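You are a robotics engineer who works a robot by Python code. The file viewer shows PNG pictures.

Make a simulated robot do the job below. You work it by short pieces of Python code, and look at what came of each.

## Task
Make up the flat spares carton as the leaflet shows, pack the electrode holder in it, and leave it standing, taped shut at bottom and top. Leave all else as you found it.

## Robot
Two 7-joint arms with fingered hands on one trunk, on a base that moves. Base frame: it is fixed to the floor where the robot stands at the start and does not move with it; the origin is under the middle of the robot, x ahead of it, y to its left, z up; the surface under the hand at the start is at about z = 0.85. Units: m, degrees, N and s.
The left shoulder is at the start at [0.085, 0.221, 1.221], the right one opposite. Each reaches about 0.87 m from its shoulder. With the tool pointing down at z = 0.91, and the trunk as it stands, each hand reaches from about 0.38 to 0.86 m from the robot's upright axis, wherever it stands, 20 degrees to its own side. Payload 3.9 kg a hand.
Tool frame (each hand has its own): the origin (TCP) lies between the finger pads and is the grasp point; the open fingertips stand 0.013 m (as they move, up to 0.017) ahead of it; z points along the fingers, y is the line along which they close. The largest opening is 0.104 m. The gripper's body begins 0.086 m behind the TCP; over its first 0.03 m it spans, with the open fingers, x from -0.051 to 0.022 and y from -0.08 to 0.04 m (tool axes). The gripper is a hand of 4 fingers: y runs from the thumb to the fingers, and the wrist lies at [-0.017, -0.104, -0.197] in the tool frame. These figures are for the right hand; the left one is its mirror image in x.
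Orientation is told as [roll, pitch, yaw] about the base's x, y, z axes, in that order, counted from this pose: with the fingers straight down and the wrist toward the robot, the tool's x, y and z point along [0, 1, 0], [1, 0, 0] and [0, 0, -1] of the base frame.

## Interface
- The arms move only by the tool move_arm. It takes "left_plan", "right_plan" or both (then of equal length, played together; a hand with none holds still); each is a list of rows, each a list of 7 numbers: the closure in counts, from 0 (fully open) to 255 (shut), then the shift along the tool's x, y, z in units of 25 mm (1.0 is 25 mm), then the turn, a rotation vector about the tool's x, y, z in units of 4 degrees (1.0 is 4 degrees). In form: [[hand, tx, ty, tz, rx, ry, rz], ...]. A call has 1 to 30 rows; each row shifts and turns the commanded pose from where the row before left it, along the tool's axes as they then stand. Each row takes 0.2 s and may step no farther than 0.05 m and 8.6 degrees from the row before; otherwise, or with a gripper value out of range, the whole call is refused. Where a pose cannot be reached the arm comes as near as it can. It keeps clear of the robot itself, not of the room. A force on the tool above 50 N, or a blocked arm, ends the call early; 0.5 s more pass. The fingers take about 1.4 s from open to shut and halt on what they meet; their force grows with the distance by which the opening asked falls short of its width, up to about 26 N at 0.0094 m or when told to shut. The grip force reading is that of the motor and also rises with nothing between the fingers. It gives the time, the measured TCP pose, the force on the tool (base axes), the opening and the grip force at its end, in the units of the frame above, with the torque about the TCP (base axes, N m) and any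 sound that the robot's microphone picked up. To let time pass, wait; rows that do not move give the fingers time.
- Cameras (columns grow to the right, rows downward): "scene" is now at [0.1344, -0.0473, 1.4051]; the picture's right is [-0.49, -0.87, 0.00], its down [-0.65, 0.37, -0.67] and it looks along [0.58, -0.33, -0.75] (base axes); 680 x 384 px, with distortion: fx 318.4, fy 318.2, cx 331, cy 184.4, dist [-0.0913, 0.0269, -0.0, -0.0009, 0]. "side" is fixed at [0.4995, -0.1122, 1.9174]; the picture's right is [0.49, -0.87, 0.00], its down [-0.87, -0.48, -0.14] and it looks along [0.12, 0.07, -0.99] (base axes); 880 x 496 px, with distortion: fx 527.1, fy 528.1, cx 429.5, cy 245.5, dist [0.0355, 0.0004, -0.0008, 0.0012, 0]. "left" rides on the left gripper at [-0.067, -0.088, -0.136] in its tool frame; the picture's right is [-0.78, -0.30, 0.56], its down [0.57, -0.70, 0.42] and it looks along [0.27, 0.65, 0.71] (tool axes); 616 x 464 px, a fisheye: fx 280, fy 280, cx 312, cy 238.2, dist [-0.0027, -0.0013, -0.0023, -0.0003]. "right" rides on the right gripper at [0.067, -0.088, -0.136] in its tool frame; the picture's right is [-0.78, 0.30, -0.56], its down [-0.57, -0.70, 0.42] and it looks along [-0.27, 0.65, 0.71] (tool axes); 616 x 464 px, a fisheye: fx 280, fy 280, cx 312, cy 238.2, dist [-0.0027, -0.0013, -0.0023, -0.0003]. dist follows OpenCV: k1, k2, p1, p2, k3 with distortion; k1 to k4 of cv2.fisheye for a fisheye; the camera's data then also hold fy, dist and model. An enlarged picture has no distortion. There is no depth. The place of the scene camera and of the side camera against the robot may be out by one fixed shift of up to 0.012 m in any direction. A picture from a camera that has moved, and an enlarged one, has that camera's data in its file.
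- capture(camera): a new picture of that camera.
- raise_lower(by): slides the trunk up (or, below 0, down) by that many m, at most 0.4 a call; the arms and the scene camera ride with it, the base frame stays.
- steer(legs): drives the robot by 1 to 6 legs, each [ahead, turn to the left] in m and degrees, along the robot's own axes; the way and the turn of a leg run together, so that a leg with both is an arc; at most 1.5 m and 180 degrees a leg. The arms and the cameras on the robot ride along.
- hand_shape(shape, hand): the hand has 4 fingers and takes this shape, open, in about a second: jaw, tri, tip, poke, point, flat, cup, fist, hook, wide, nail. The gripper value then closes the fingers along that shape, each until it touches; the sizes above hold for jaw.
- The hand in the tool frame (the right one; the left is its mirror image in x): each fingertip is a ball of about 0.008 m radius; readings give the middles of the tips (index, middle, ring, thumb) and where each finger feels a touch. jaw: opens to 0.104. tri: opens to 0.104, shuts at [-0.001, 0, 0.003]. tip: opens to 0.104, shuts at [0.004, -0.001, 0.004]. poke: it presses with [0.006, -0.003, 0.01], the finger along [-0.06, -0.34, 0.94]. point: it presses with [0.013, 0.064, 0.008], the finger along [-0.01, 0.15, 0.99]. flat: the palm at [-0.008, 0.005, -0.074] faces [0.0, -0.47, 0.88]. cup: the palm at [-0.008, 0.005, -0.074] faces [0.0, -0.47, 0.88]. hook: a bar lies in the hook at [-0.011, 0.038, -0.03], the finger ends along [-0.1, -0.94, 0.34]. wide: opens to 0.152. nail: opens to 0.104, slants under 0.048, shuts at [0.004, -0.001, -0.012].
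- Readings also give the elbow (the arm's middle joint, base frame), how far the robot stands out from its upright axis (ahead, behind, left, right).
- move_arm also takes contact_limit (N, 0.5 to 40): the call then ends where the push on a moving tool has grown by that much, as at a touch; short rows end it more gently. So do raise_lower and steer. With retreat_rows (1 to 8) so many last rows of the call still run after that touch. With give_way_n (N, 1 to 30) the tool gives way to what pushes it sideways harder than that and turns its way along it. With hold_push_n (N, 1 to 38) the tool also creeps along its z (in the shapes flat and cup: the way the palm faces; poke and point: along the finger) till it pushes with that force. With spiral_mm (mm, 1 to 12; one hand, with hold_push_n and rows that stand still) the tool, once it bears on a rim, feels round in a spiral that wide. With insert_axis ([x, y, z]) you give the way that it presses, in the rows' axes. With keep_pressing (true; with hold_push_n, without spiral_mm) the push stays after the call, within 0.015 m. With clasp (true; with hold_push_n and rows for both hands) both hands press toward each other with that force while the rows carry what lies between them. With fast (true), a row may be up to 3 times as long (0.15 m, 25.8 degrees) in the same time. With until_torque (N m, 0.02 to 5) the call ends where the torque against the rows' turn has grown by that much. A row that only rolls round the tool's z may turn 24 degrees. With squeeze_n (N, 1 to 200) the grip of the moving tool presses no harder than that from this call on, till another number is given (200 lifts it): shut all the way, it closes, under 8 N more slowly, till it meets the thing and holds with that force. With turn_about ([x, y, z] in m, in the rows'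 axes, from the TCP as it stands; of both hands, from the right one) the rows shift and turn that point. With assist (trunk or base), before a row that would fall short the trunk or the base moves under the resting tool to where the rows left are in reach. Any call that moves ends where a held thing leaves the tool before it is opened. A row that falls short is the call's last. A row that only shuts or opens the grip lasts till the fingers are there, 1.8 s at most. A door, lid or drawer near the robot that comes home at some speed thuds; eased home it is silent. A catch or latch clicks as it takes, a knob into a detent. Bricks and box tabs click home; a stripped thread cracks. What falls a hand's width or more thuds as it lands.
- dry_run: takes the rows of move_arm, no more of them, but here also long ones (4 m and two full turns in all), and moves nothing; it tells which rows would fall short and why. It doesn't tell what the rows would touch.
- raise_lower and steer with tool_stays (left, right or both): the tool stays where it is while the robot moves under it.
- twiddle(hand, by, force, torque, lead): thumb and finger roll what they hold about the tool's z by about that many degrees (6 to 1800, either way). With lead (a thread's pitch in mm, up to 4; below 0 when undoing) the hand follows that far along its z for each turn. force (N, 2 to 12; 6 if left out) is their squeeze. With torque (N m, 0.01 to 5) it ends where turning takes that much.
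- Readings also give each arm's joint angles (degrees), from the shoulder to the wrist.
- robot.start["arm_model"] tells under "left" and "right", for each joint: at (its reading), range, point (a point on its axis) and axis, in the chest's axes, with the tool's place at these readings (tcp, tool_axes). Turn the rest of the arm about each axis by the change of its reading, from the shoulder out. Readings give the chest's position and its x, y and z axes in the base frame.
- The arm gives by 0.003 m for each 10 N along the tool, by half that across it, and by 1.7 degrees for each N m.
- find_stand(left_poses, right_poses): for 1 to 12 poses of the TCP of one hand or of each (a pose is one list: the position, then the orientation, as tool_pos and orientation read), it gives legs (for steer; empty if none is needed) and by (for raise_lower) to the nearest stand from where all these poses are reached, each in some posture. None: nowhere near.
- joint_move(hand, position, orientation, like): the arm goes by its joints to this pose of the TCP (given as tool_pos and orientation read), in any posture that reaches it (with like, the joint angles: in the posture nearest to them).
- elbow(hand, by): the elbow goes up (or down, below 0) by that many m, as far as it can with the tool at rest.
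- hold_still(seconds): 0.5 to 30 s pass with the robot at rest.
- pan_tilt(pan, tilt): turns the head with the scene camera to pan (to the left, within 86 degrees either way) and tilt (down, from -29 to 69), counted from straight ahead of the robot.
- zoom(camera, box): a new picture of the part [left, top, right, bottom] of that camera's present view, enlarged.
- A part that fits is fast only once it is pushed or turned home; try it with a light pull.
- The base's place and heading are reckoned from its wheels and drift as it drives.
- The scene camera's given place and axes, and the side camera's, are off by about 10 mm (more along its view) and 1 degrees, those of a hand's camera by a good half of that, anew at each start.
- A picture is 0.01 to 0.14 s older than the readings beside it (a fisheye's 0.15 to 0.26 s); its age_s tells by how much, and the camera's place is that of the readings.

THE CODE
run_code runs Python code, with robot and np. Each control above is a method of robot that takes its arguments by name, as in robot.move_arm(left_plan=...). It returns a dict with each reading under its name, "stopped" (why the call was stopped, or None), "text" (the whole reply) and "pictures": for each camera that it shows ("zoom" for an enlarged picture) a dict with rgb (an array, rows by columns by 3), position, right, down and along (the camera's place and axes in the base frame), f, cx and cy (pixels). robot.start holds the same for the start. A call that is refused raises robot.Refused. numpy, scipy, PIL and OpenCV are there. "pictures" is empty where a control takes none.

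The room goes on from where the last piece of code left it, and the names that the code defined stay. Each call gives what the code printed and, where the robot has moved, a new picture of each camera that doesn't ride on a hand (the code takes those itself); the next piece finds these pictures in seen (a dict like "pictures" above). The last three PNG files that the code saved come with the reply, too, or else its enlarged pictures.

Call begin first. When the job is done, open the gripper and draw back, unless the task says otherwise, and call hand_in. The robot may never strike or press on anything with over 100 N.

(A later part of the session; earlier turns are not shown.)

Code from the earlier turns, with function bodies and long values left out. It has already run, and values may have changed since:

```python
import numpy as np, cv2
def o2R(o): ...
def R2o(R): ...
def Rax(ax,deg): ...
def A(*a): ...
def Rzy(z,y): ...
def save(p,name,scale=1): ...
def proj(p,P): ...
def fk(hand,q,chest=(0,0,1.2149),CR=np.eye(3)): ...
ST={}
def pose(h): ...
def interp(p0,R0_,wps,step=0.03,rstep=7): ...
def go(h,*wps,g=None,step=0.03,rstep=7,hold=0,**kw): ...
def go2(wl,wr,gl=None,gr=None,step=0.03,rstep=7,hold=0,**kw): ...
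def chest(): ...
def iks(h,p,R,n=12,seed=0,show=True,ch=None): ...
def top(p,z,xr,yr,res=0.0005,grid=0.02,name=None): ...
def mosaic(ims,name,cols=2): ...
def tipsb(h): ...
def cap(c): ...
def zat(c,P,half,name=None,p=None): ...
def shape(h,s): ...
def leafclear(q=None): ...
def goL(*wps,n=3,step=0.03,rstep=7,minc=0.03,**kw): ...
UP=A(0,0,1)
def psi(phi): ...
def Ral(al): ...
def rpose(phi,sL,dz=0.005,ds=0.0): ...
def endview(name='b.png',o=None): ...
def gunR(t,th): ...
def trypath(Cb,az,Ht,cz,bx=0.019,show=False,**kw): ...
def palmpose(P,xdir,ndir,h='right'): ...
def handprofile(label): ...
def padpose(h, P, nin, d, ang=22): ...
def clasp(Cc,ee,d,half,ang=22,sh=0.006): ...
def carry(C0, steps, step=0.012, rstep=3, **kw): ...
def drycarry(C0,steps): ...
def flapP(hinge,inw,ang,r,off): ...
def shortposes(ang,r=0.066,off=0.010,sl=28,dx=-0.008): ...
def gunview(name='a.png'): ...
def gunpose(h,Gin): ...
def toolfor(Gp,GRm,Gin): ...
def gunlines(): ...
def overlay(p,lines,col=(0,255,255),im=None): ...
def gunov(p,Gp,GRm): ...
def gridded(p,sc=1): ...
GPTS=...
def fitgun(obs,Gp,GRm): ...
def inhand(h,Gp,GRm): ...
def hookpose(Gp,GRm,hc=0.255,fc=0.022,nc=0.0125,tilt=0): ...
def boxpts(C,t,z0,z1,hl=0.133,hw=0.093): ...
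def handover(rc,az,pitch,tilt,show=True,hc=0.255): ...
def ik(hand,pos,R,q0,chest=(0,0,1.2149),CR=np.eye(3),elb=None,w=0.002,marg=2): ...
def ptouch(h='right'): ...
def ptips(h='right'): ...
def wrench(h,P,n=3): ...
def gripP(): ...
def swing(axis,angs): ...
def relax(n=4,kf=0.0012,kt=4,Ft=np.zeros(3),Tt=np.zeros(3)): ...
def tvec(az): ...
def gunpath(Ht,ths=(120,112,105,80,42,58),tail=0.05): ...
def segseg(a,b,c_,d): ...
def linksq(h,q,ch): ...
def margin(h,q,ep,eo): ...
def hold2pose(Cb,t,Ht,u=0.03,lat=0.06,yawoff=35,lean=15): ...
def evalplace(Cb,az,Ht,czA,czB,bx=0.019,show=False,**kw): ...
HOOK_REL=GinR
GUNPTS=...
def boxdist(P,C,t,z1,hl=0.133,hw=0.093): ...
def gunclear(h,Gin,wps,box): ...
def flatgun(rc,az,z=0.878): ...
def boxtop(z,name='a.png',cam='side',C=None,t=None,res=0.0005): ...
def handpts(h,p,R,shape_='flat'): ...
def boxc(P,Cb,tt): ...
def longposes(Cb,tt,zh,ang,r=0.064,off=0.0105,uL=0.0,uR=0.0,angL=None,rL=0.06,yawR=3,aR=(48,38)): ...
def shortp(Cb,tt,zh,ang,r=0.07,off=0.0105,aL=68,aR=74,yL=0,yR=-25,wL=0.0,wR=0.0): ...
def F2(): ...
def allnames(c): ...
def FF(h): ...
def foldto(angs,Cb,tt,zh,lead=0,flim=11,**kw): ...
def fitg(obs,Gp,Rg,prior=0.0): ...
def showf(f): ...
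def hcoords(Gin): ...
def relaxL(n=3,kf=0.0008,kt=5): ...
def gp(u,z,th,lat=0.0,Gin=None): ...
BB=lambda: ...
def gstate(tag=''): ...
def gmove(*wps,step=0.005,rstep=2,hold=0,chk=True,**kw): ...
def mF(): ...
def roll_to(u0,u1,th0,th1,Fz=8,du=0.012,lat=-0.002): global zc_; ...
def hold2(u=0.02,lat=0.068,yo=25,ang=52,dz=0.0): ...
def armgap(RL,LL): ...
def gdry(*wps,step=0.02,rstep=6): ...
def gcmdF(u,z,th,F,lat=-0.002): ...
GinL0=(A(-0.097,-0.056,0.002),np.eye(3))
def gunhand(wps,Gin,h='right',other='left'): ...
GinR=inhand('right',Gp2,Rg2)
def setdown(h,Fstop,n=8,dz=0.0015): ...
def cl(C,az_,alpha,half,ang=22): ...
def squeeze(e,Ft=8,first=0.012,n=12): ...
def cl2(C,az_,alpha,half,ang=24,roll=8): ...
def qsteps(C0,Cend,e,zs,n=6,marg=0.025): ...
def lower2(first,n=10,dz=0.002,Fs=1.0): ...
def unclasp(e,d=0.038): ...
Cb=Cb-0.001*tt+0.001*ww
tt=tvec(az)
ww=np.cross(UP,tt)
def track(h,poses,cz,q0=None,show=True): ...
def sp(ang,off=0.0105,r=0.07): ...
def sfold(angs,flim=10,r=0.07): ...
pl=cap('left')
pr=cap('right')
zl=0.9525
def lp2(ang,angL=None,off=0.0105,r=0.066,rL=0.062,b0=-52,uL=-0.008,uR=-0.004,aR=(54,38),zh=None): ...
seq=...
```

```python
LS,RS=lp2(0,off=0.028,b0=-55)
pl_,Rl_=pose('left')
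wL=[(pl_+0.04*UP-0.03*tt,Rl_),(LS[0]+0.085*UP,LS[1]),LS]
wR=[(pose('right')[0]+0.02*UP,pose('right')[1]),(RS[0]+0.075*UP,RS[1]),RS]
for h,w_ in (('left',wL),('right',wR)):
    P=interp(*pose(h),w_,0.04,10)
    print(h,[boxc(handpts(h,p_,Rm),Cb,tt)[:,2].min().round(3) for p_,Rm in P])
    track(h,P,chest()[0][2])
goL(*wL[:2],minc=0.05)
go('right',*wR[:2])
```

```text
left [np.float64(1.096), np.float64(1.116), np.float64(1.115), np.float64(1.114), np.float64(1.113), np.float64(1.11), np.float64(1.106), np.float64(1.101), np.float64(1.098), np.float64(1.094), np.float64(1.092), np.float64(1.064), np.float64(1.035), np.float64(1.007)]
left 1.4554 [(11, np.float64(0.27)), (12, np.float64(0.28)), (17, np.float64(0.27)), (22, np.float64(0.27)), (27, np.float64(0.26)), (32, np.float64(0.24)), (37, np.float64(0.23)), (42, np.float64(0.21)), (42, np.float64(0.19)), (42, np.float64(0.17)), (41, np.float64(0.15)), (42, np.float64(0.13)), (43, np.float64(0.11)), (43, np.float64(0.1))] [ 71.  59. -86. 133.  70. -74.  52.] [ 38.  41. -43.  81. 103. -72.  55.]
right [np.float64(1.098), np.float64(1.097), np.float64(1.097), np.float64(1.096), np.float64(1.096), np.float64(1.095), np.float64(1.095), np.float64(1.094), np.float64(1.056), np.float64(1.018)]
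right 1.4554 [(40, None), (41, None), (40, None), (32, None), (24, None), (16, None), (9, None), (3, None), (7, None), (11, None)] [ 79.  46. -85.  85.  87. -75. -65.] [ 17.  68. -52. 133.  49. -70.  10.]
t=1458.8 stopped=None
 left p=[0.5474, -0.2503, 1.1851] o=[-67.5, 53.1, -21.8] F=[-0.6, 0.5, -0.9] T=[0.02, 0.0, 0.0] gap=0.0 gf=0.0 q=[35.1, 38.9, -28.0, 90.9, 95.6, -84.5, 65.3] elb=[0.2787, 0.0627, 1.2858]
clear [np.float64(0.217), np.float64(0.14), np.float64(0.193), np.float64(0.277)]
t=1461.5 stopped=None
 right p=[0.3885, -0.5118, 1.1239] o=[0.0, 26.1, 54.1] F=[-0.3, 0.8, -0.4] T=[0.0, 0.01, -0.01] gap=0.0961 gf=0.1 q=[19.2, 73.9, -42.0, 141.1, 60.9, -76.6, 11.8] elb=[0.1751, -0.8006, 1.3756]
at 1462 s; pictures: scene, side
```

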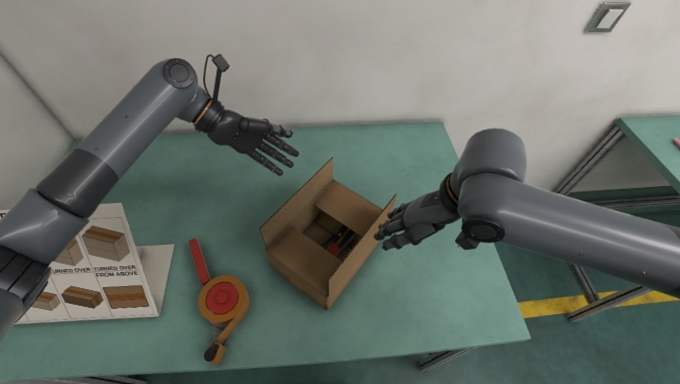

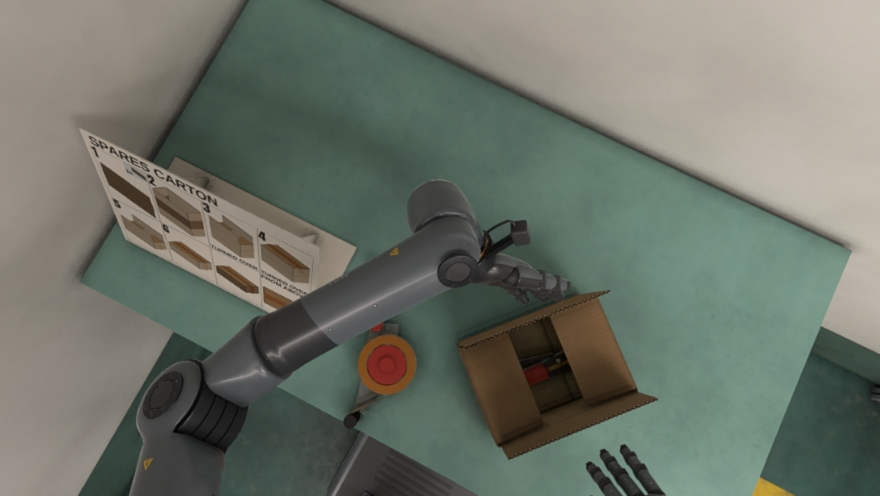

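```python
go2([LS],[RS],step=0.015,contact_limit=4)
print(leafclear())
def lfold(angs,lead=4,flim=10,**kw):
    for a in angs:
        L_,R_=lp2(a,max(a-lead,min(a,0)),b0=-55,**kw)
        go2([L_],[R_],step=0.008,rstep=3,quiet=True)
        print(a,'FL',(BB()@FF('left')).round(1),'FR',(BB()@FF('right')).round(1),'mL',boxc(tipsb('left'),Cb,tt)[1].round(3),'mR',boxc(tipsb('right'),Cb,tt)[1].round(3))
        if max(np.linalg.norm(FF('left')),np.linalg.norm(FF('right')))>flim:
            print('force'); return False
    return True
lfold([0,8,16,24,32,40],lead=0)
```

```text
t=1465.4 stopped=None
 left p=[0.5438, -0.2496, 1.1] o=[-67.3, 53.1, -21.4] F=[0.5, -1.1, 0.5] T=[0.0, -0.02, 0.0] gap=0.0 gf=0.1 q=[32.2, 34.3, -31.7, 81.9, 91.8, -79.8, 56.0] elb=[0.2678, 0.0439, 1.2655]
 right p=[0.3845, -0.5115, 1.0449] o=[0.1, 26.1, 54.2] F=[-0.1, -0.7, -0.2] T=[0.02, 0.0, 0.03] gap=0.0961 gf=0.1 q=[15.8, 67.3, -50.8, 132.6, 49.1, -70.9, 9.5] elb=[0.1687, -0.7888, 1.3356]
[np.float64(0.211), np.float64(0.094), np.float64(0.14), np.float64(0.234)]
0 FL [-0.1  0.4 -0.9] FR [-0.4  0.6 -0.2] mL [-0.01  -0.103  1.014] mR [-0.004  0.1    1.021]
8 FL [-0.1 -1.8 -0.4] FR [0.6 4.1 1.7] mL [-0.009 -0.095  1.016] mR [-0.005  0.095  1.018]
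16 FL [ 1.3 -3.8  0.8] FR [-1.8  5.7  0.7] mL [-0.011 -0.089  1.015] mR [-0.007  0.086  1.016]
24 FL [-0.2 -5.3  0.3] FR [-1.   6.3  0.4] mL [-0.01  -0.081  1.014] mR [-0.003  0.075  1.016]
32 FL [-1.8 -7.5  1.4] FR [-0.4  5.9  2.7] mL [-0.01  -0.07   1.012] mR [-0.002  0.057  1.019]
40 FL [-1.6 -6.9  2.5] FR [0.7 2.2 3.7] mL [-0.01  -0.061  1.007] mR [-0.002  0.051  1.014]
at 1472 s; pictures: scene, side
```

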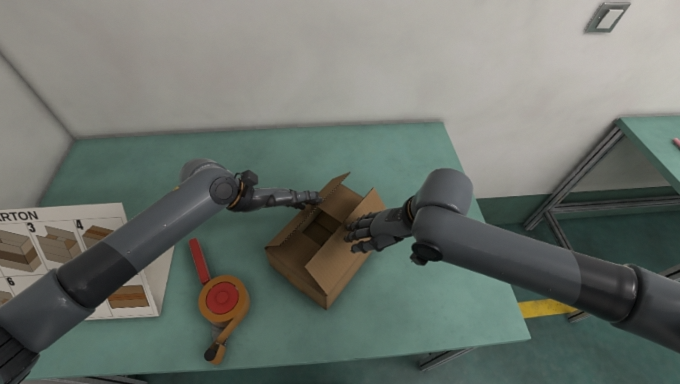

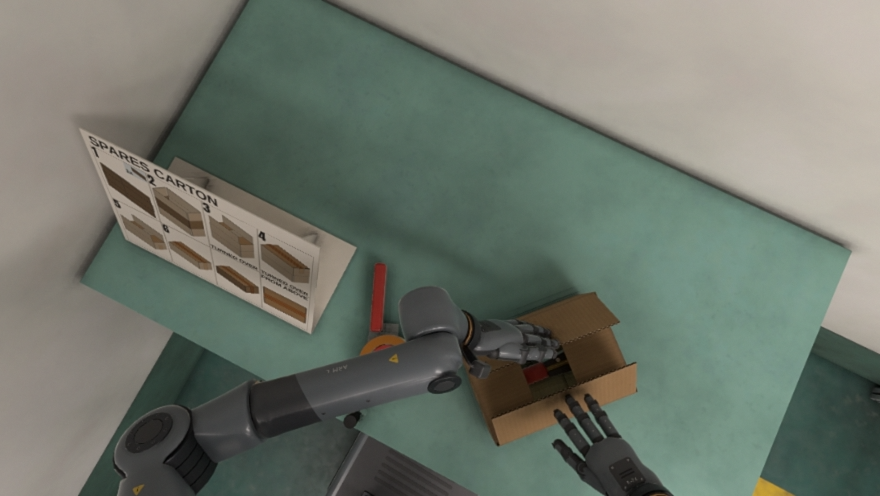

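```python
lfold([48,56,64,72,79,85,89],lead=2)
pl=cap('left'); save(pl['rgb'],'l.png')
boxtop(0.954,'bt.png',C=Cb,t=tt)
```

```text
48 FL [-0.2 -5.5  2.5] FR [0.2 0.8 3.8] mL [-0.01  -0.056  1.005] mR [-0.003  0.042  1.009]
56 FL [-2.9 -6.7  3.6] FR [2.1 1.6 4.5] mL [-0.009 -0.047  0.997] mR [-0.005  0.041  0.998]
64 FL [-2.  -4.5  4.1] FR [0.7 1.6 4.4] mL [-0.005 -0.038  0.991] mR [-0.007  0.038  0.992]
72 FL [ 0.4 -4.2  4.8] FR [-1.9  3.8  5.1] mL [-0.009 -0.035  0.987] mR [-0.006  0.032  0.982]
79 FL [ 1.5 -2.   4.4] FR [-1.   1.7  4.3] mL [-0.008 -0.031  0.978] mR [-0.002  0.027  0.978]
85 FL [ 2.9 -0.6  4.4] FR [0.5 2.9 4.4] mL [-0.01  -0.029  0.971] mR [-0.001  0.026  0.97 ]
89 FL [1.5 0.4 6.3] FR [-0.8  3.4  3.4] mL [-0.01  -0.029  0.967] mR [-0.003  0.023  0.965]
at 1480 s; pictures: scene, side, l.png, bt.png
```

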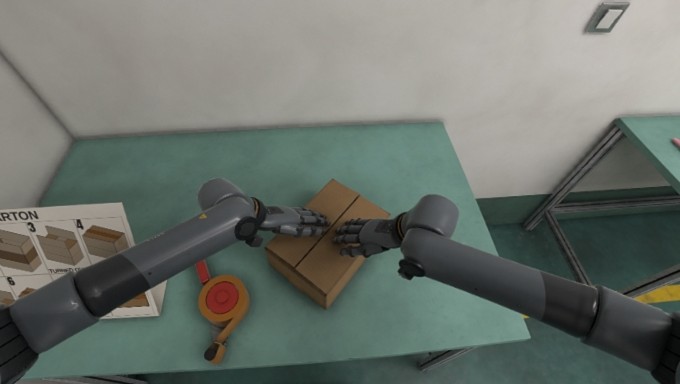

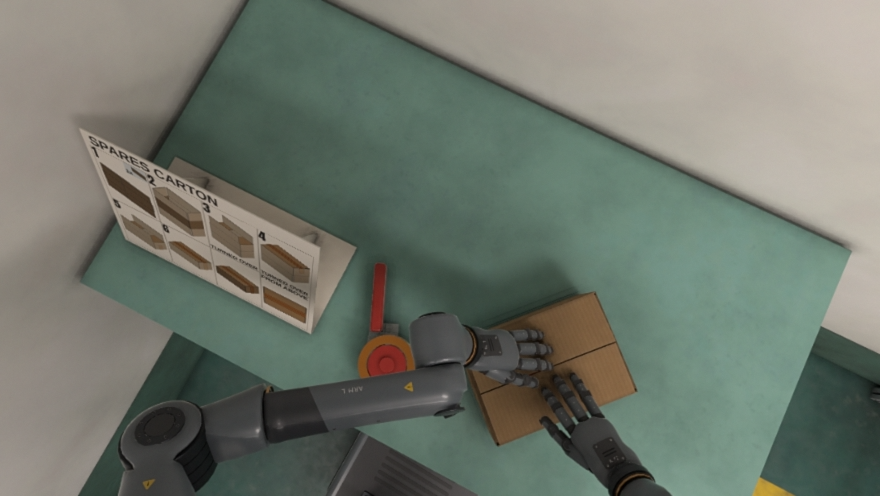

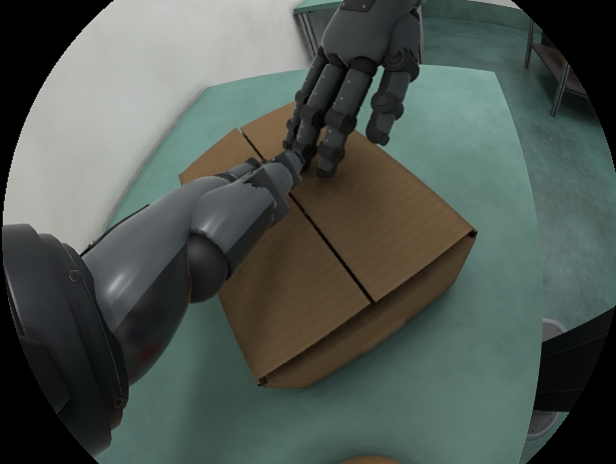

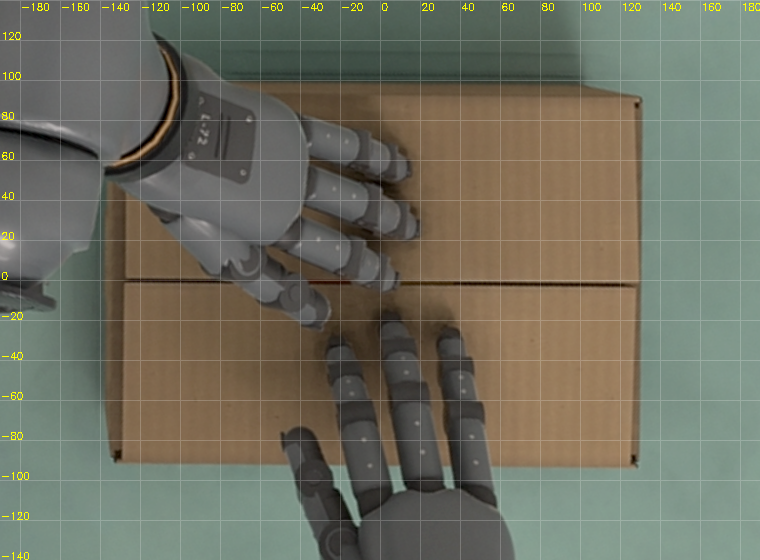

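```python
L_,R_=lp2(90,90,b0=-55)
for dz in (0.0,0.002,0.004,0.006,0.008):
    go2([(L_[0]-dz*UP,L_[1])],[(R_[0]-dz*UP,R_[1])],step=0.008,rstep=3,quiet=True,hold=2)
    FL=BB()@np.array(ST['left_mean force']); FR=BB()@np.array(ST['right_mean force'])
    print(dz,FL.round(1),FR.round(1),boxc(tipsb('left'),Cb,tt)[:3].round(4).tolist(),boxc(tipsb('right'),Cb,tt)[:3].round(4).tolist())
    if max(FL[2],FR[2])>12: break
boxtop(0.954,'bt.png',C=Cb,t=tt)
```

```text
0.0 [2.1 1.  5.5] [0.3 2.1 4.1] [[0.0041, -0.0051, 0.978], [-0.0103, -0.0278, 0.9639], [-0.0075, -0.0578, 0.963]] [[0.0242, 0.0336, 0.9705], [-0.0028, 0.0227, 0.9626], [-0.0312, 0.0294, 0.9696]]
0.002 [1.5 0.8 5.9] [1.1 1.2 3.8] [[0.0059, -0.0047, 0.9753], [-0.0085, -0.0275, 0.9613], [-0.0048, -0.0573, 0.9586]] [[0.0234, 0.0341, 0.9679], [-0.0047, 0.0215, 0.9625], [-0.032, 0.0302, 0.9674]]
0.004 [2.1 1.3 7.7] [ 0.4 -0.2  3.2] [[0.0049, -0.0059, 0.9754], [-0.0098, -0.0294, 0.9614], [-0.0057, -0.0585, 0.9588]] [[0.0236, 0.0328, 0.9675], [-0.0041, 0.0213, 0.9607], [-0.0318, 0.0287, 0.9667]]
0.006 [3.5 0.8 8.4] [ 0.2 -1.1  3.4] [[0.0061, -0.008, 0.9731], [-0.0098, -0.0316, 0.9609], [-0.0091, -0.061, 0.9601]] [[0.0239, 0.0343, 0.9676], [-0.0032, 0.0232, 0.9605], [-0.0315, 0.0303, 0.9667]]
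0.008 [ 3.3 -2.1 13. ] [-0.3  1.5  9. ] [[0.0025, -0.0063, 0.974], [-0.0122, -0.0295, 0.9597], [-0.0105, -0.0589, 0.9592]] [[0.0239, 0.0338, 0.9675], [-0.0035, 0.024, 0.96], [-0.0315, 0.0297, 0.9671]]
at 1485 s; pictures: scene, side, bt.png
```

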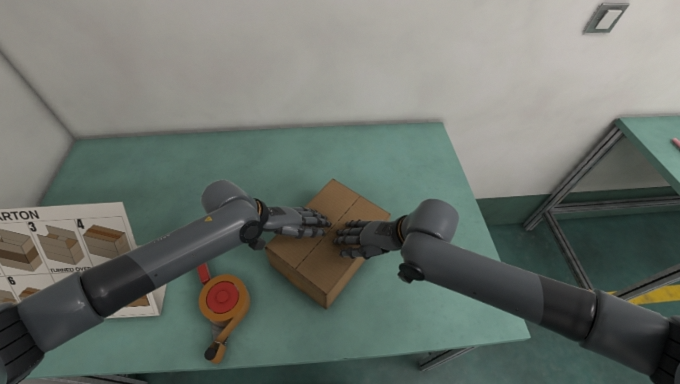

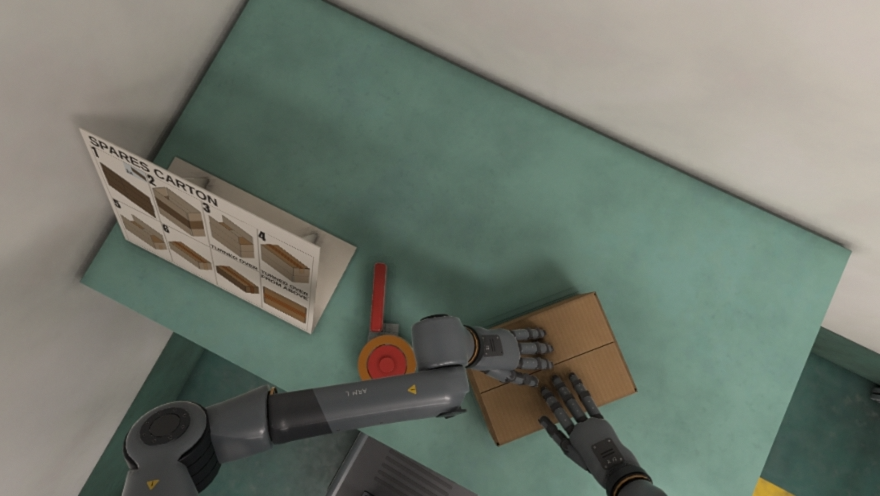

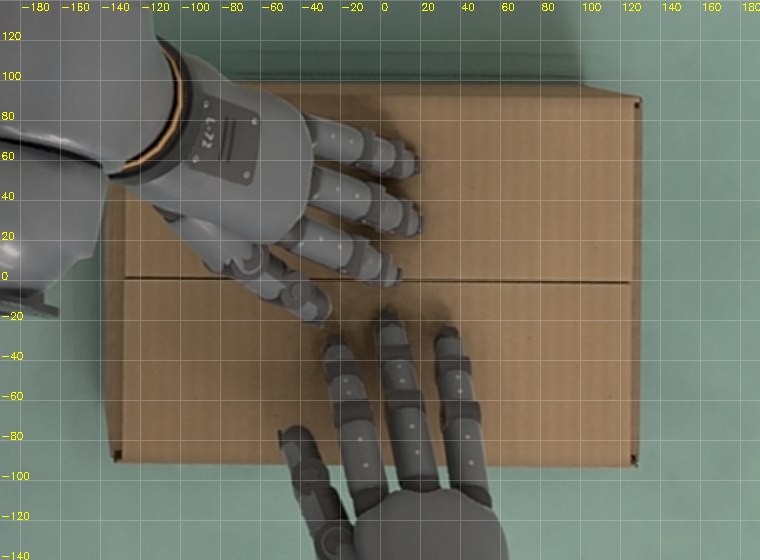

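```python
lfold([88,82,76,70,64,58,50],lead=0)
pl_,Rl_=pose('left'); pr_,Rr_=pose('right')
go2([(pl_+0.08*UP-0.03*ww,Rl_)],[(pr_+0.08*UP+0.03*ww,Rr_)],step=0.02)
go('right',(A(0.48,-0.58,1.15),o2R([10,10,40])))
goL((A(0.47,-0.14,1.17),o2R([-20,10,-30])),minc=0.05)
boxtop(0.9525,'bt.png',C=Cb,t=tt)
top(cap('side'),0.9045,(0.22,0.62),(-0.25,0.1),name='gun.png')
```

```text
88 FL [-2.1 -2.3  6.9] FR [0.5 0.9 2.8] mL [-0.011 -0.029  0.961] mR [-0.004  0.023  0.962]
82 FL [-2.1 -1.2  3. ] FR [0.4 0.7 2. ] mL [-0.01  -0.03   0.968] mR [-0.003  0.024  0.973]
76 FL [0.5 0.  1.7] FR [-0.1  0.6  0. ] mL [-0.008 -0.034  0.975] mR [-0.004  0.028  0.98 ]
70 FL [ 0.5 -0.3 -0.1] FR [ 0.3 -0.4  1.7] mL [-0.01  -0.037  0.984] mR [-0.004  0.035  0.98 ]
64 FL [0.5 0.2 0.2] FR [-0.5 -0.4 -0.9] mL [-0.01 -0.04  0.99] mR [-0.004  0.044  0.989]
58 FL [0.  0.  0.5] FR [ 0.1  0.3 -0.7] mL [-0.009 -0.046  0.994] mR [-0.005  0.041  0.992]
50 FL [-0.3 -0.4  0. ] FR [ 0.4 -0.5  0.3] mL [-0.01  -0.052  1.003] mR [-0.004  0.049  1.002]
t=1494.2 stopped=None
 left p=[0.4845, -0.2505, 1.1079] o=[-41.4, 17.2, -29.2] F=[-0.6, -0.6, 0.3] T=[-0.01, 0.01, 0.03] gap=0.0963 gf=0.1 q=[20.5, 45.1, -34.9, 112.3, 74.3, -64.9, 33.1] elb=[0.2096, 0.0979, 1.2661]
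 right p=[0.4109, -0.4791, 1.0969] o=[0.0, 16.7, 54.1] F=[0.3, 1.1, 0.4] T=[0.05, 0.01, 0.05] gap=0.0961 gf=0.0 q=[16.9, 69.0, -45.0, 136.9, 52.9, -66.8, 10.9] elb=[0.173, -0.7904, 1.3465]
t=1496.4 stopped=None
 right p=[0.4792, -0.5805, 1.1503] o=[9.9, 10.2, 40.0] F=[-1.6, -0.3, 0.3] T=[0.02, -0.02, 0.0] gap=0.0961 gf=0.0 q=[10.9, 82.4, -23.8, 124.6, 85.3, -56.2, 2.0] elb=[0.1437, -0.8181, 1.412]
t=1498.7 stopped=None
 left p=[0.471, -0.1393, 1.1701] o=[-19.8, 10.1, -30.0] F=[0.2, 0.6, 0.0] T=[0.01, 0.0, 0.0] gap=0.0963 gf=0.1 q=[11.9, 64.8, -21.9, 130.0, 72.1, -67.1, 26.2] elb=[0.1592, 0.1654, 1.3323]
clear [np.float64(0.335), np.float64(0.209), np.float64(0.167), np.float64(0.252)]
at 1499 s; pictures: scene, side, bt.png, gun.png
```

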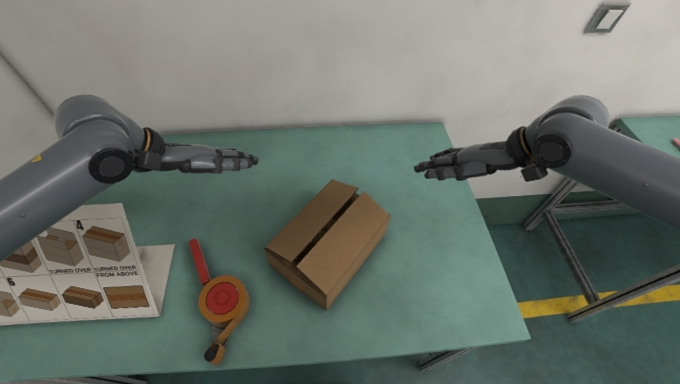

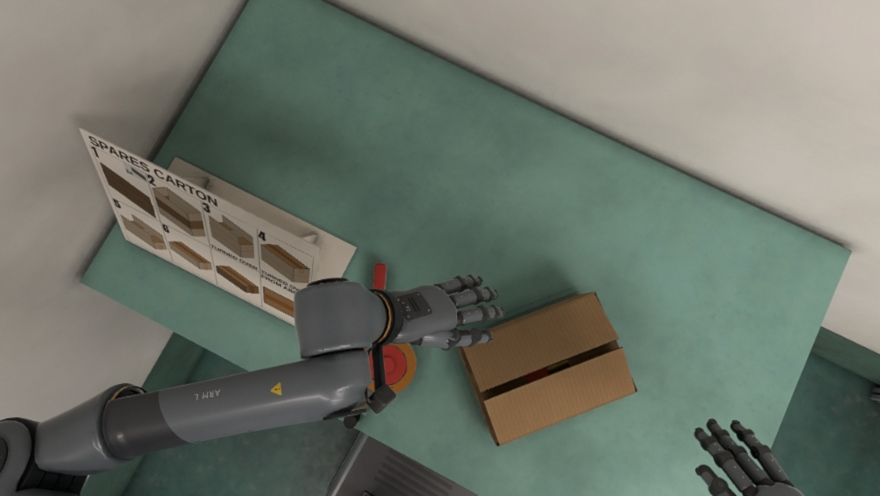

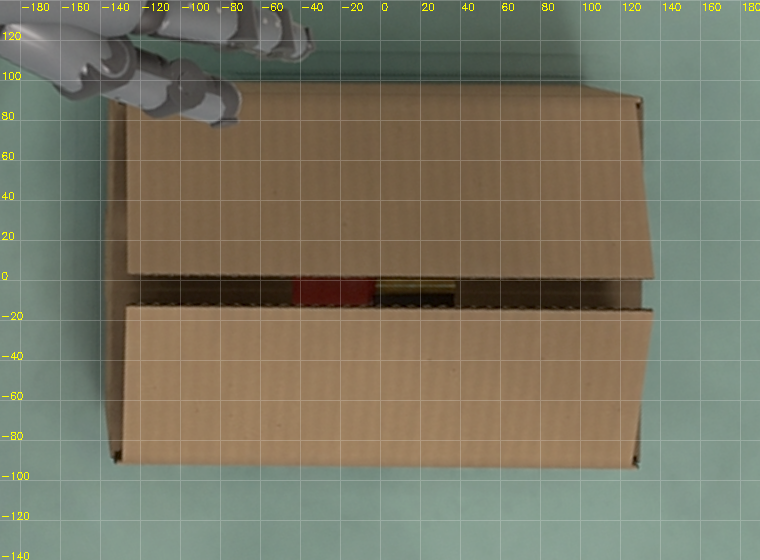

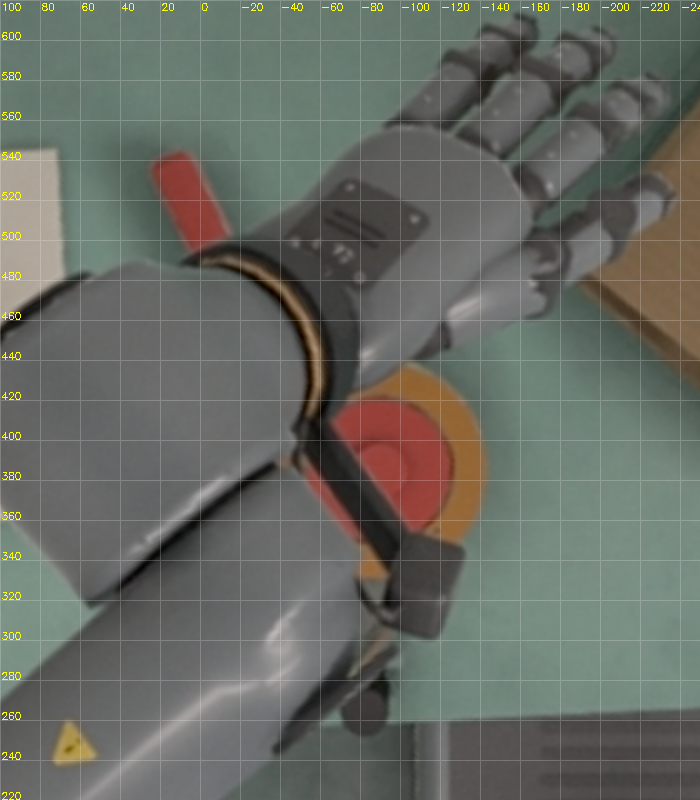

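```python
az=140.5; tt=A(np.cos(np.radians(az)),np.sin(np.radians(az)),0); ww=np.cross(UP,tt)
Cb=Cb+0.0005*tt+0.0005*ww
for f in (flatgun,handover,toolfor,gunR,gunpose,inhand,fitg,relax,swing,relaxL,gunov,gripP): showf(f)
print('HOOK_REL',HOOK_REL); print('GinL0',GinL0); print('GinR',GinR)
```

```text
flatgun (rc, az, z=0.878) 
| tvec az call1 =>hh np .array hh A hh 1 [] hh 0 [] unary_negative 0 call3 UP unary_negative build_list3 call1 .T =>Rg A rc 0 [] rc 1 [] z call3 Rg A 0.105 0.0594 0 call3 @ - Rg build_tuple2 return_value
handover (rc, az, pitch, tilt, show=True, hc=0.255) 
| A np .cos np .radians az call1 call1 np .sin np .radians az call1 call1 0 call3 =>hh A hh 1 [] hh 0 [] unary_negative 0 call3 =>vv Rax vv, pitch call2 Rax hh, tilt call2 @ np .array hh, vv UP unary_negative build_list3 call1 .T @ =>Rg 
| A rc call0 Rg A 0.105 0.0594 0 call3 @ - =>Gp toolfor Gp, Rg GinL call3 =>TL_ hookpose Gp, Rg hc call3 =>hp 
| show to_bool pop_jump_if_false246 
| iks 'left' build_list1 TL_ list_extend1 call6 3 False ('n', 'show') build_const_key_map2 call1 =>ol iks 'right' build_list1 hp list_extend1 call6 3 False ('n', 'show') build_const_key_map2 call1 =>o 
| print rc, az pitch, tilt 'h' Rg None None build_slice2 0 build_tuple2 [] .round 2 call1 'L' ol None 1 binary_slice get_iter x swap2 build_list0 swap2 get_iter for_iter68 =>x round x 0 [] call1 x 1 [] .round 0 call1 float min leafclear x 1 [] call1 call1 call1 build_tuple3 list_append2 jump_backward70 end_for swap2 =>x 'R' o None 1 binary_slice get_iter x swap2 build_list0 swap2 get_iter for_iter76 =>x round x 0 [] call1 x 1 [] .round 0 call1 float min <code object <genexpr> at 0x7fd55f5c7470, file "code81", line 7> make_function links 'right' x 1 [] call2 get_iter call0 call1 call1 build_tuple3 list_append2 jump_backward78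 end_for swap2 =>x call10 
| Gp, Rg TL_, hp build_tuple4 return_value 
| swap2 
| swap2 =>x reraise0 
| swap2 
| swap2 =>x reraise0
toolfor (Gp, GRm, Gin) 
| GRm, Gin 1 [] .T @ =>R np .array Gp float call2 R, Gin 0 [] @ - R build_tuple2 return_value
gunR (t, th) 
| np .radians th call1 =>a np .cos a call1 t * np .sin a call1 UP * + =>h np .sin a call1 unary_negative t * np .cos a call1 UP * + =>v np .array h, v np .cross h, v call2 build_list3 call1 .T return_value
gunpose (h, Gin) 
| pose h call1 unpack_sequence2 =>p, R p, R Gin 0 [] @ + R, Gin 1 [] @ build_tuple2 return_value
inhand (h, Gp, GRm) 
| pose h call1 unpack_sequence2 =>p, R R .T Gp, p - @ R .T GRm @ build_tuple2 return_value
fitg (obs, Gp, Rg, prior=0.0) make_cell0 make_cell1 make_cell2 make_cell3 
| Gp Rg obs prior build_tuple4 <code object f at 0x56195b94cfb0, file "code127", line 4> make_function set_function_attribute8 =>f 
| least_squares f np .zeros 6 call1 call2 =>s 
| print 'res mm' np .round s .fun None -6 binary_slice .reshape -1 2 call2 1 call2 .tolist call0 'd' s .x None 3 binary_slice 1000 * .round 1 call1 'rot' np .degrees s .x 3 None binary_slice call1 .round 1 call1 call6 
| Gp s .x None 3 binary_slice + Rot .from_rotvec s .x 3 None binary_slice call1 .as_matrix call0 Rg @ build_tuple2 return_value
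relax (n=4, kf=0.0012, kt=4, Ft=array([0., 0., 0.]), Tt=array([0., 0., 0.])) 
| range n call1 get_iter for_iter252 =>i 
| gripP call0 =>P wrench 'right' P 2 call3 unpack_sequence2 =>F, T pose 'right' call1 1 [] =>Rr_ np .array Rr_ None None build_slice2 0 build_tuple2 [] Rr_ FP @ Rr_ NP @ build_list3 call1 =>B 
| print 'F' B, F @ .round 1 call1 'T' B, T @ .round 2 call1 ptouch call0 call5 
| F, Ft - =>F, T Tt - =>T pose 'left' call1 unpack_sequence2 =>pl, Rl Rot .from_rotvec np .radians kt unary_negative T * call1 call1 .as_matrix call0 =>Q 
| go 'left' P, Q pl, P - @ + kf, F * - Q, Rl @ build_tuple2 0.004 1.5 True ('step', 'rstep', 'quiet') call5 jump_backward254 
| end_for return_const0
swing (axis, angs) 
| gripP call0 =>P pose 'left' call1 unpack_sequence2 =>pl, Rl pose 'right' call1 1 [] =>Rr_ np .array Rr_ None None build_slice2 0 build_tuple2 [] Rr_ FP @ Rr_ NP @ build_list3 call1 =>B 
| angs get_iter for_iter111 =>a 
| Rax axis, a call2 =>Q go 'left' P, Q pl, P - @ + Q, Rl @ build_tuple2 0.004 1.5 True ('step', 'rstep', 'quiet') call5 
| wrench 'right' P 2 call3 unpack_sequence2 =>F, T print a 'F' B, F @ .round 1 call1 'T(x,f,n)' B, T @ .round 2 call1 ptouch call0 call6 jump_backward113 
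| end_for return_const0
relaxL (n=3, kf=0.0008, kt=5) 
| range n call1 get_iter for_iter191 =>i 
| pose 'left' call1 unpack_sequence2 =>pl, Rl wrench 'left' pl 2 call3 unpack_sequence2 =>F, T_ 
| print 'L F' F .round 1 call1 'T' T_ .round 2 call1 '| R F' np .round ST 'right_mean force' [] 1 call2 'T' ST 'right_torque' [] call8 
| Rot .from_rotvec np .radians kt, T_ * call1 call1 .as_matrix call0 =>Q 
| go 'left' pl, kf F * + Q, Rl @ build_tuple2 0.004 1.5 True ('step', 'rstep', 'quiet') call5 jump_backward193 
| end_for return_const0
gunov (p, Gp, GRm) 
| overlay p gunlines call0 get_iter l swap2 build_list0 swap2 get_iter for_iter19 =>l, Gp l, GRm .T @ + list_append2 jump_backward21 end_for swap2 =>l call2 return_value 
| swap2 
| swap2 =>l reraise0
gripP () 
| pose 'right' call1 unpack_sequence2 =>p, R p, R PALM 0.021 FP * + 0.017 NP * + @ + return_value
HOOK_REL (array([-0.272 , -0.0169, -0.1043]), array([[ 0.9639,  0.2088, -0.165 ],
       [ 0.0609,  0.4305,  0.9005],
       [ 0.2591, -0.8781,  0.4023]]))
GinL0 (array([-0.097, -0.056,  0.002]), array([[1., 0., 0.],
       [0., 1., 0.],
       [0., 0., 1.]]))
GinR (array([-0.2734, -0.0452, -0.1012]), array([[ 0.9628,  0.2075, -0.1733],
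       [ 0.1311,  0.2022,  0.9705],
       [ 0.2365, -0.9571,  0.1675]]))
at 1499 s; pictures: none, as the robot has not moved
```

```python
print({k:np.round(v,4).tolist() for k,v in GPTS.items()} if isinstance(GPTS,dict) else GPTS)
print(GUNPTS.shape,GUNPTS.min(0),GUNPTS.max(0))
for n_ in ('LHo','far','LH','RH','Gh','Rh','SP','w1'):
    v=globals().get(n_)
    if isinstance(v,tuple): print(n_,v[0].round(4),R2o(v[1]).round(1))
    else: print(n_,v)
showf(zat); showf(top); showf(proj); showf(mosaic)
```

```text
{'rt': [0.0, 0.0, -0.0264], 'rb': [0.0, 0.0, 0.024], 'he': [0.294, 0.0317, -0.015], 'hf': [0.1636, 0.031, -0.015], 'pc': [0.1783, 0.0711, 0.026], 'bt': [0.0117, 0.0262, -0.026], 'bb': [0.0117, 0.0262, 0.024], 'hub': [0.105, 0.0594, -0.0296], 'hb': [0.294, 0.0317, 0.015]}
(391, 3) [-0.012  -0.012  -0.0296] [0.294  0.1129 0.026 ]
LHo [ 0.482 -0.205  1.22 ] [ 46.6   5.3 -61.7]
far [ 0.6706 -0.027   1.3638] [95.9 34.8 14.7]
LH [ 0.4761 -0.2019  1.2252] [ 48.2   9.4 -59.9]
RH [ 0.5651 -0.0679  1.3207] [64.9 44.8 -8.6]
Gh [ 0.3891 -0.1768  1.1565]
Rh [[ 0.6943  0.4718  0.5435]
 [ 0.3237 -0.8792  0.3496]
 [ 0.6428 -0.0668 -0.7631]]
SP [ 0.5652 -0.0771  1.3665] [93.3 38.6  4.4]
w1 [ 0.7037 -0.1553  1.4139] [104.6  15.9  28.3]
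zat (c, P, half, name=None, p=None) 
| p copy1 to_bool pop_jump_if_true11 cap c call1 =>p proj p, P call2 =>u, p 'rgb' [] .shape None 2 binary_slice unpack_sequence2 =>h, w half, h * w / =>hy 
| max 0 u 0 [] half - call2 max 0 u 1 [] hy - call2 min w, u 0 [] half + call2 min h, u 1 [] hy + call2 build_list4 =>b 
| zoom c, b call2 =>z 
| name to_bool pop_jump_if_false11 save z, name call2 
| z return_value
top (p, z, xr, yr, res=0.0005, grid=0.02, name=None) 
| ortho p 0 0 z build_list3 build_list0 (0, 1, 0) list_extend1 build_list0 (1, 0, 0) list_extend1 max yr call1 min yr call1 build_tuple2 min xr call1 max xr call1 build_tuple2 res, grid name call9 return_value
proj (p, P) 
| np .array P float call2 .reshape -1 3 call2 =>P, P np .array p 'position' [] call1 - camR p call1 @ =>c Kof p call1 =>K, p .get 'model' call1 =>m 
| m pop_jump_if_none217 'fish' m contains_op0 pop_jump_if_false211 
| np .hypot c None None build_slice2 0 build_tuple2 [] c None None build_slice2 1 build_tuple2 [] call2 =>r np .arctan2 r, c None None build_slice2 2 build_tuple2 [] call2 =>th, p 'dist' [] =>k 
| th 1 k 0 [] th 2 ** * + k 1 [] th 4 ** * + k 2 [] th 6 ** * + k 3 [] th 8 ** * + * =>td, td np .maximum r 1e-09 call2 / =>s 
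| np .c_ K (0, 0) [] c None None build_slice2 0 build_tuple2 [] * s * K (0, 2) [] + K (1, 1) [] c None None build_slice2 1 build_tuple2 [] * s * K (1, 2) [] + build_tuple2 [] =>uv jump_forward128 
| cv2 .projectPoints c np .zeros 3 call1 np .zeros 3 call1 K, p .get 'dist' call1 pop_jump_if_not_none2 None jump_forward28 np .array p 'dist' [] float call2 call5 0 [] .reshape -1 2 call2 =>uv 
| len uv call1 1 bool(==) pop_jump_if_false5 uv 0 [] return_value uv return_value
mosaic (ims, name, cols=2) 
| ims get_iter i swap2 build_list0 swap2 get_iter for_iter31 =>i isinstance i dict call2 to_bool pop_jump_if_false5 i 'rgb' [] jump_forward1 i list_append2 jump_backward33 end_for =>ims =>i 
| max <code object <genexpr> at 0x7fd55eec3660, file "code24", line 8> make_function ims get_iter call0 call1 =>H max <code object <genexpr> at 0x7fd55eec3330, file "code24", line 8> make_function ims get_iter call0 call1 =>W len ims call1 cols + 1 - cols // =>rows 
| np .zeros H, rows * W, cols * 3 build_tuple3 np .uint8 call2 =>M 
| enumerate ims call1 get_iter for_iter67 unpack_sequence2 =>k, i i, M k, cols // H * k, cols // H * i .shape 0 [] + build_slice2 k, cols % W * k, cols % W * i .shape 1 [] + build_slice2 build_tuple2 => jump_backward69 end_for 
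| save M, name call2 return_const0 
| swap2 
| swap2 =>i reraise0
at 1499 s; pictures: none, as the robot has not moved
```

```python
HT=0.953
def lowest(h,q,cz):
    cp,CR_=chest(); cp=A(cp[0],cp[1],cz)
    t_,Rt_,pp=fk(h,q,cp,CR_)
    s=1 if h=='right' else -1
    return dict(elb=pp[3].round(2).tolist(),wr=pp[5].round(2).tolist(),cam=(t_+Rt_@A(0.067*s,-0.088,-0.136)).round(2).tolist(),tcp=t_.round(2).tolist())
Gnom=(HOOK_REL[0],HOOK_REL[1])
for Gin_,nm in ((GinR,'last'),(Gnom,'nom')):
    print(nm)
    S1=[(-0.17,HT-0.057,100),(-0.145,HT-0.057,104),(-0.145,HT,100),(-0.13,HT+0.012,99),(-0.045,HT+0.012,90)]
    o=track('right',[gp(*s,Gin=Gin_) for s in S1],1.26,q0=[30,40,-20,105,60,-80,0])
    for s,x in zip(S1,o): print(s,x[2].round(0),lowest('right',x[2],1.26))
    S2=[(-0.045,HT+0.012,90),(0.04,HT+0.012,75),(0.125,HT+0.012,50),(0.145,HT,25),(0.145,HT-0.01,16),(0.145,HT-0.06,16),(0.145,HT-0.06,52)]
    o=track('right',[gp(*s,Gin=Gin_) for s in S2],1.385,q0=o[-1][2])
    for s,x in zip(S2,o): print(s,x[2].round(0),lowest('right',x[2],1.385))
H1=(Cb*A(1,1,0)+0.07*tt+(HT+0.012)*UP,Rzy(-UP,ww))
track('left',[H1],1.26,q0=[40,50,-57,130,65,-90,43]); track('left',[H1],1.30,q0=[40,50,-57,130,65,-90,43]);track('left',[H1],1.385,q0=[40,50,-57,130,65,-90,43])
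track('left',[hold2(u=0.02,lat=0.07,yo=10,ang=48)],1.385,q0=[30,50,-40,100,90,-70,40]);
```

```text
last
right 1.26 [(10, None), (16, None), (24, None), (28, None), (40, None)] [  65.   19.   38.   22.   95. -105.   14.] [ 31.  17.   2.  99. 118. -73.  38.]
(-0.17, 0.8959999999999999, 100) [  65.   19.   38.   22.   95. -105.   14.] {'elb': [0.38, -0.58, 1.18], 'wr': [0.71, -0.65, 1.09], 'cam': [0.7, -0.62, 1.19], 'tcp': [0.68, -0.45, 1.19]}
(-0.145, 0.8959999999999999, 104) [ 57.  18.  23.  34. 114. -99.  21.] {'elb': [0.36, -0.59, 1.14], 'wr': [0.7, -0.64, 1.07], 'cam': [0.7, -0.62, 1.18], 'tcp': [0.68, -0.45, 1.19]}
(-0.145, 0.953, 100) [ 50.  19.  16.  56. 120. -91.  31.] {'elb': [0.34, -0.6, 1.12], 'wr': [0.69, -0.63, 1.14], 'cam': [0.69, -0.61, 1.25], 'tcp': [0.66, -0.43, 1.25]}
(-0.13, 0.965, 99) [ 47.  18.  14.  65. 120. -87.  34.] {'elb': [0.33, -0.6, 1.1], 'wr': [0.68, -0.62, 1.16], 'cam': [0.67, -0.6, 1.26], 'tcp': [0.65, -0.42, 1.26]}
(-0.045, 0.965, 90) [ 31.  17.   2.  99. 118. -73.  38.] {'elb': [0.27, -0.6, 1.04], 'wr': [0.59, -0.54, 1.18], 'cam': [0.57, -0.51, 1.28], 'tcp': [0.55, -0.34, 1.26]}
right 1.385 [(36, None), (27, None), (11, None), (25, None), (34, None), (35, None), (26, None)] [ 24.  16.  -2.  88. 121. -79.  21.] [ 37.  36. -88. 118.  11.  -2.  91.]
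(-0.045, 0.965, 90) [ 24.  16.  -2.  88. 121. -79.  21.] {'elb': [0.24, -0.6, 1.15], 'wr': [0.59, -0.54, 1.18], 'cam': [0.57, -0.51, 1.28], 'tcp': [0.55, -0.34, 1.26]}
(0.04, 0.965, 75) [ 12.  21. -20. 117. 107. -61.  20.] {'elb': [0.18, -0.63, 1.12], 'wr': [0.48, -0.45, 1.21], 'cam': [0.44, -0.4, 1.29], 'tcp': [0.42, -0.24, 1.24]}
(0.125, 0.965, 50) [ 12.  24. -58. 133.  55. -42.  36.] {'elb': [0.17, -0.63, 1.12], 'wr': [0.33, -0.33, 1.22], 'cam': [0.26, -0.26, 1.27], 'tcp': [0.28, -0.11, 1.17]}
(0.145, 0.953, 25) [ 18.  18. -85. 119.   8. -40.  55.] {'elb': [0.19, -0.59, 1.12], 'wr': [0.23, -0.25, 1.16], 'cam': [0.16, -0.17, 1.17], 'tcp': [0.21, -0.06, 1.05]}
(0.145, 0.943, 16) [ 11.  13. -86. 110.  -1. -41.  48.] {'elb': [0.15, -0.57, 1.1], 'wr': [0.21, -0.23, 1.13], 'cam': [0.14, -0.15, 1.12], 'tcp': [0.2, -0.05, 0.99]}
(0.145, 0.893, 16) [  7.  12. -85. 102.  -1. -34.  44.] {'elb': [0.13, -0.57, 1.1], 'wr': [0.21, -0.23, 1.08], 'cam': [0.14, -0.15, 1.07], 'tcp': [0.2, -0.05, 0.94]}
(0.145, 0.893, 52) [ 37.  36. -88. 118.  11.  -2.  91.] {'elb': [0.27, -0.66, 1.19], 'wr': [0.32, -0.32, 1.15], 'cam': [0.26, -0.25, 1.2], 'tcp': [0.27, -0.11, 1.1]}
nom
right 1.26 [(34, None), (36, None), (40, None), (41, None), (31, None)] [ 41.  18.  16.  64. 114. -81.  31.] [ 22.  20.   0. 113. 107. -59.  47.]
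(-0.17, 0.8959999999999999, 100) [ 41.  18.  16.  64. 114. -81.  31.] {'elb': [0.31, -0.6, 1.08], 'wr': [0.66, -0.65, 1.09], 'cam': [0.67, -0.63, 1.19], 'tcp': [0.68, -0.45, 1.19]}
(-0.145, 0.8959999999999999, 104) [ 38.  16.  17.  67. 114. -79.  34.] {'elb': [0.3, -0.6, 1.07], 'wr': [0.65, -0.65, 1.08], 'cam': [0.66, -0.62, 1.18], 'tcp': [0.68, -0.45, 1.18]}
(-0.145, 0.953, 100) [ 38.  18.  14.  78. 113. -75.  41.] {'elb': [0.3, -0.61, 1.07], 'wr': [0.64, -0.64, 1.15], 'cam': [0.65, -0.61, 1.25], 'tcp': [0.67, -0.44, 1.24]}
(-0.13, 0.965, 99) [ 35.  18.  13.  85. 112. -72.  44.] {'elb': [0.29, -0.61, 1.06], 'wr': [0.63, -0.63, 1.16], 'cam': [0.63, -0.6, 1.26], 'tcp': [0.65, -0.42, 1.26]}
(-0.045, 0.965, 90) [ 22.  20.   0. 113. 107. -59.  47.] {'elb': [0.23, -0.62, 1.02], 'wr': [0.54, -0.55, 1.18], 'cam': [0.53, -0.51, 1.28], 'tcp': [0.55, -0.34, 1.26]}
right 1.385 [(39, None), (17, None), (17, None), (29, None), (38, None), (38, None), (26, None)] [ 14.  16.  -2. 102. 112. -64.  27.] [ 12.  32. -77. 118. -10.  -3.  92.]
(-0.045, 0.965, 90) [ 14.  16.  -2. 102. 112. -64.  27.] {'elb': [0.19, -0.61, 1.12], 'wr': [0.54, -0.55, 1.18], 'cam': [0.53, -0.51, 1.28], 'tcp': [0.55, -0.34, 1.26]}
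(0.04, 0.965, 75) [  3.  23. -22. 127.  97. -46.  25.] {'elb': [0.13, -0.64, 1.12], 'wr': [0.42, -0.46, 1.2], 'cam': [0.4, -0.41, 1.29], 'tcp': [0.43, -0.24, 1.24]}
(0.125, 0.965, 50) [ 23.  37. -78. 127. -16. -11. 106.] {'elb': [0.21, -0.68, 1.16], 'wr': [0.28, -0.34, 1.19], 'cam': [0.23, -0.27, 1.25], 'tcp': [0.28, -0.12, 1.17]}
(0.145, 0.953, 25) [  6.  21. -85. 115. -21. -25.  69.] {'elb': [0.13, -0.61, 1.11], 'wr': [0.2, -0.27, 1.13], 'cam': [0.13, -0.19, 1.15], 'tcp': [0.21, -0.06, 1.05]}
(0.145, 0.943, 16) [  0.  17. -85. 106. -29. -24.  63.] {'elb': [0.09, -0.59, 1.1], 'wr': [0.17, -0.25, 1.1], 'cam': [0.11, -0.17, 1.1], 'tcp': [0.2, -0.06, 1.0]}
(0.145, 0.893, 16) [ -3.  15. -82.  95. -37. -14.  68.] {'elb': [0.08, -0.58, 1.1], 'wr': [0.17, -0.25, 1.05], 'cam': [0.11, -0.17, 1.05], 'tcp': [0.2, -0.06, 0.95]}
(0.145, 0.893, 52) [ 12.  32. -77. 118. -10.  -3.  92.] {'elb': [0.16, -0.66, 1.13], 'wr': [0.27, -0.33, 1.12], 'cam': [0.22, -0.26, 1.18], 'tcp': [0.27, -0.11, 1.1]}
left 1.26 [(40, np.float64(0.09))] [ 62.  47. -64. 104. 109. -75. -67.] [ 62.  47. -64. 104. 109. -75. -67.]
left 1.3 [(42, np.float64(0.1))] [ 59.  44. -65. 101. 106. -73. -70.] [ 59.  44. -65. 101. 106. -73. -70.]
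left 1.385 [(45, np.float64(0.13))] [ 52.  38. -67.  92.  99. -70. -77.] [ 52.  38. -67.  92.  99. -70. -77.]
left 1.385 [(44, np.float64(0.13))] [ 62.  41. -73.  79.  92. -71. -75.] [ 62.  41. -73.  79.  92. -71. -75.]
at 1499 s; pictures: none, as the robot has not moved
```

```python
goL((A(0.58,-0.05,1.27),o2R([-20,0,-20])),minc=0.05)
shape('left','wide'); shape('right','hook')
Z=zat('side',A(0.39,-0.08,0.9),130)
top(Z,0.9045,(0.24,0.58),(-0.22,0.08),name='gun.png')
Gp0,Rg0=flatgun((0.385,-0.09),26)
save(gunov(Z,Gp0,Rg0),'ov.png')
```

```text
t=1500.6 stopped=None
 left p=[0.5806, -0.0502, 1.2708] o=[-20.0, -0.2, -19.7] F=[-0.2, -0.1, 0.3] T=[0.0, 0.0, 0.04] gap=0.0963 gf=0.0 q=[19.9, 66.9, -9.4, 114.5, 82.5, -67.2, 19.9] elb=[0.1858, 0.1693, 1.3571]
clear [np.float64(0.329), np.float64(0.256), np.float64(0.205), np.float64(0.282)]
at 1503 s; pictures: scene, side, gun.png, ov.png
```

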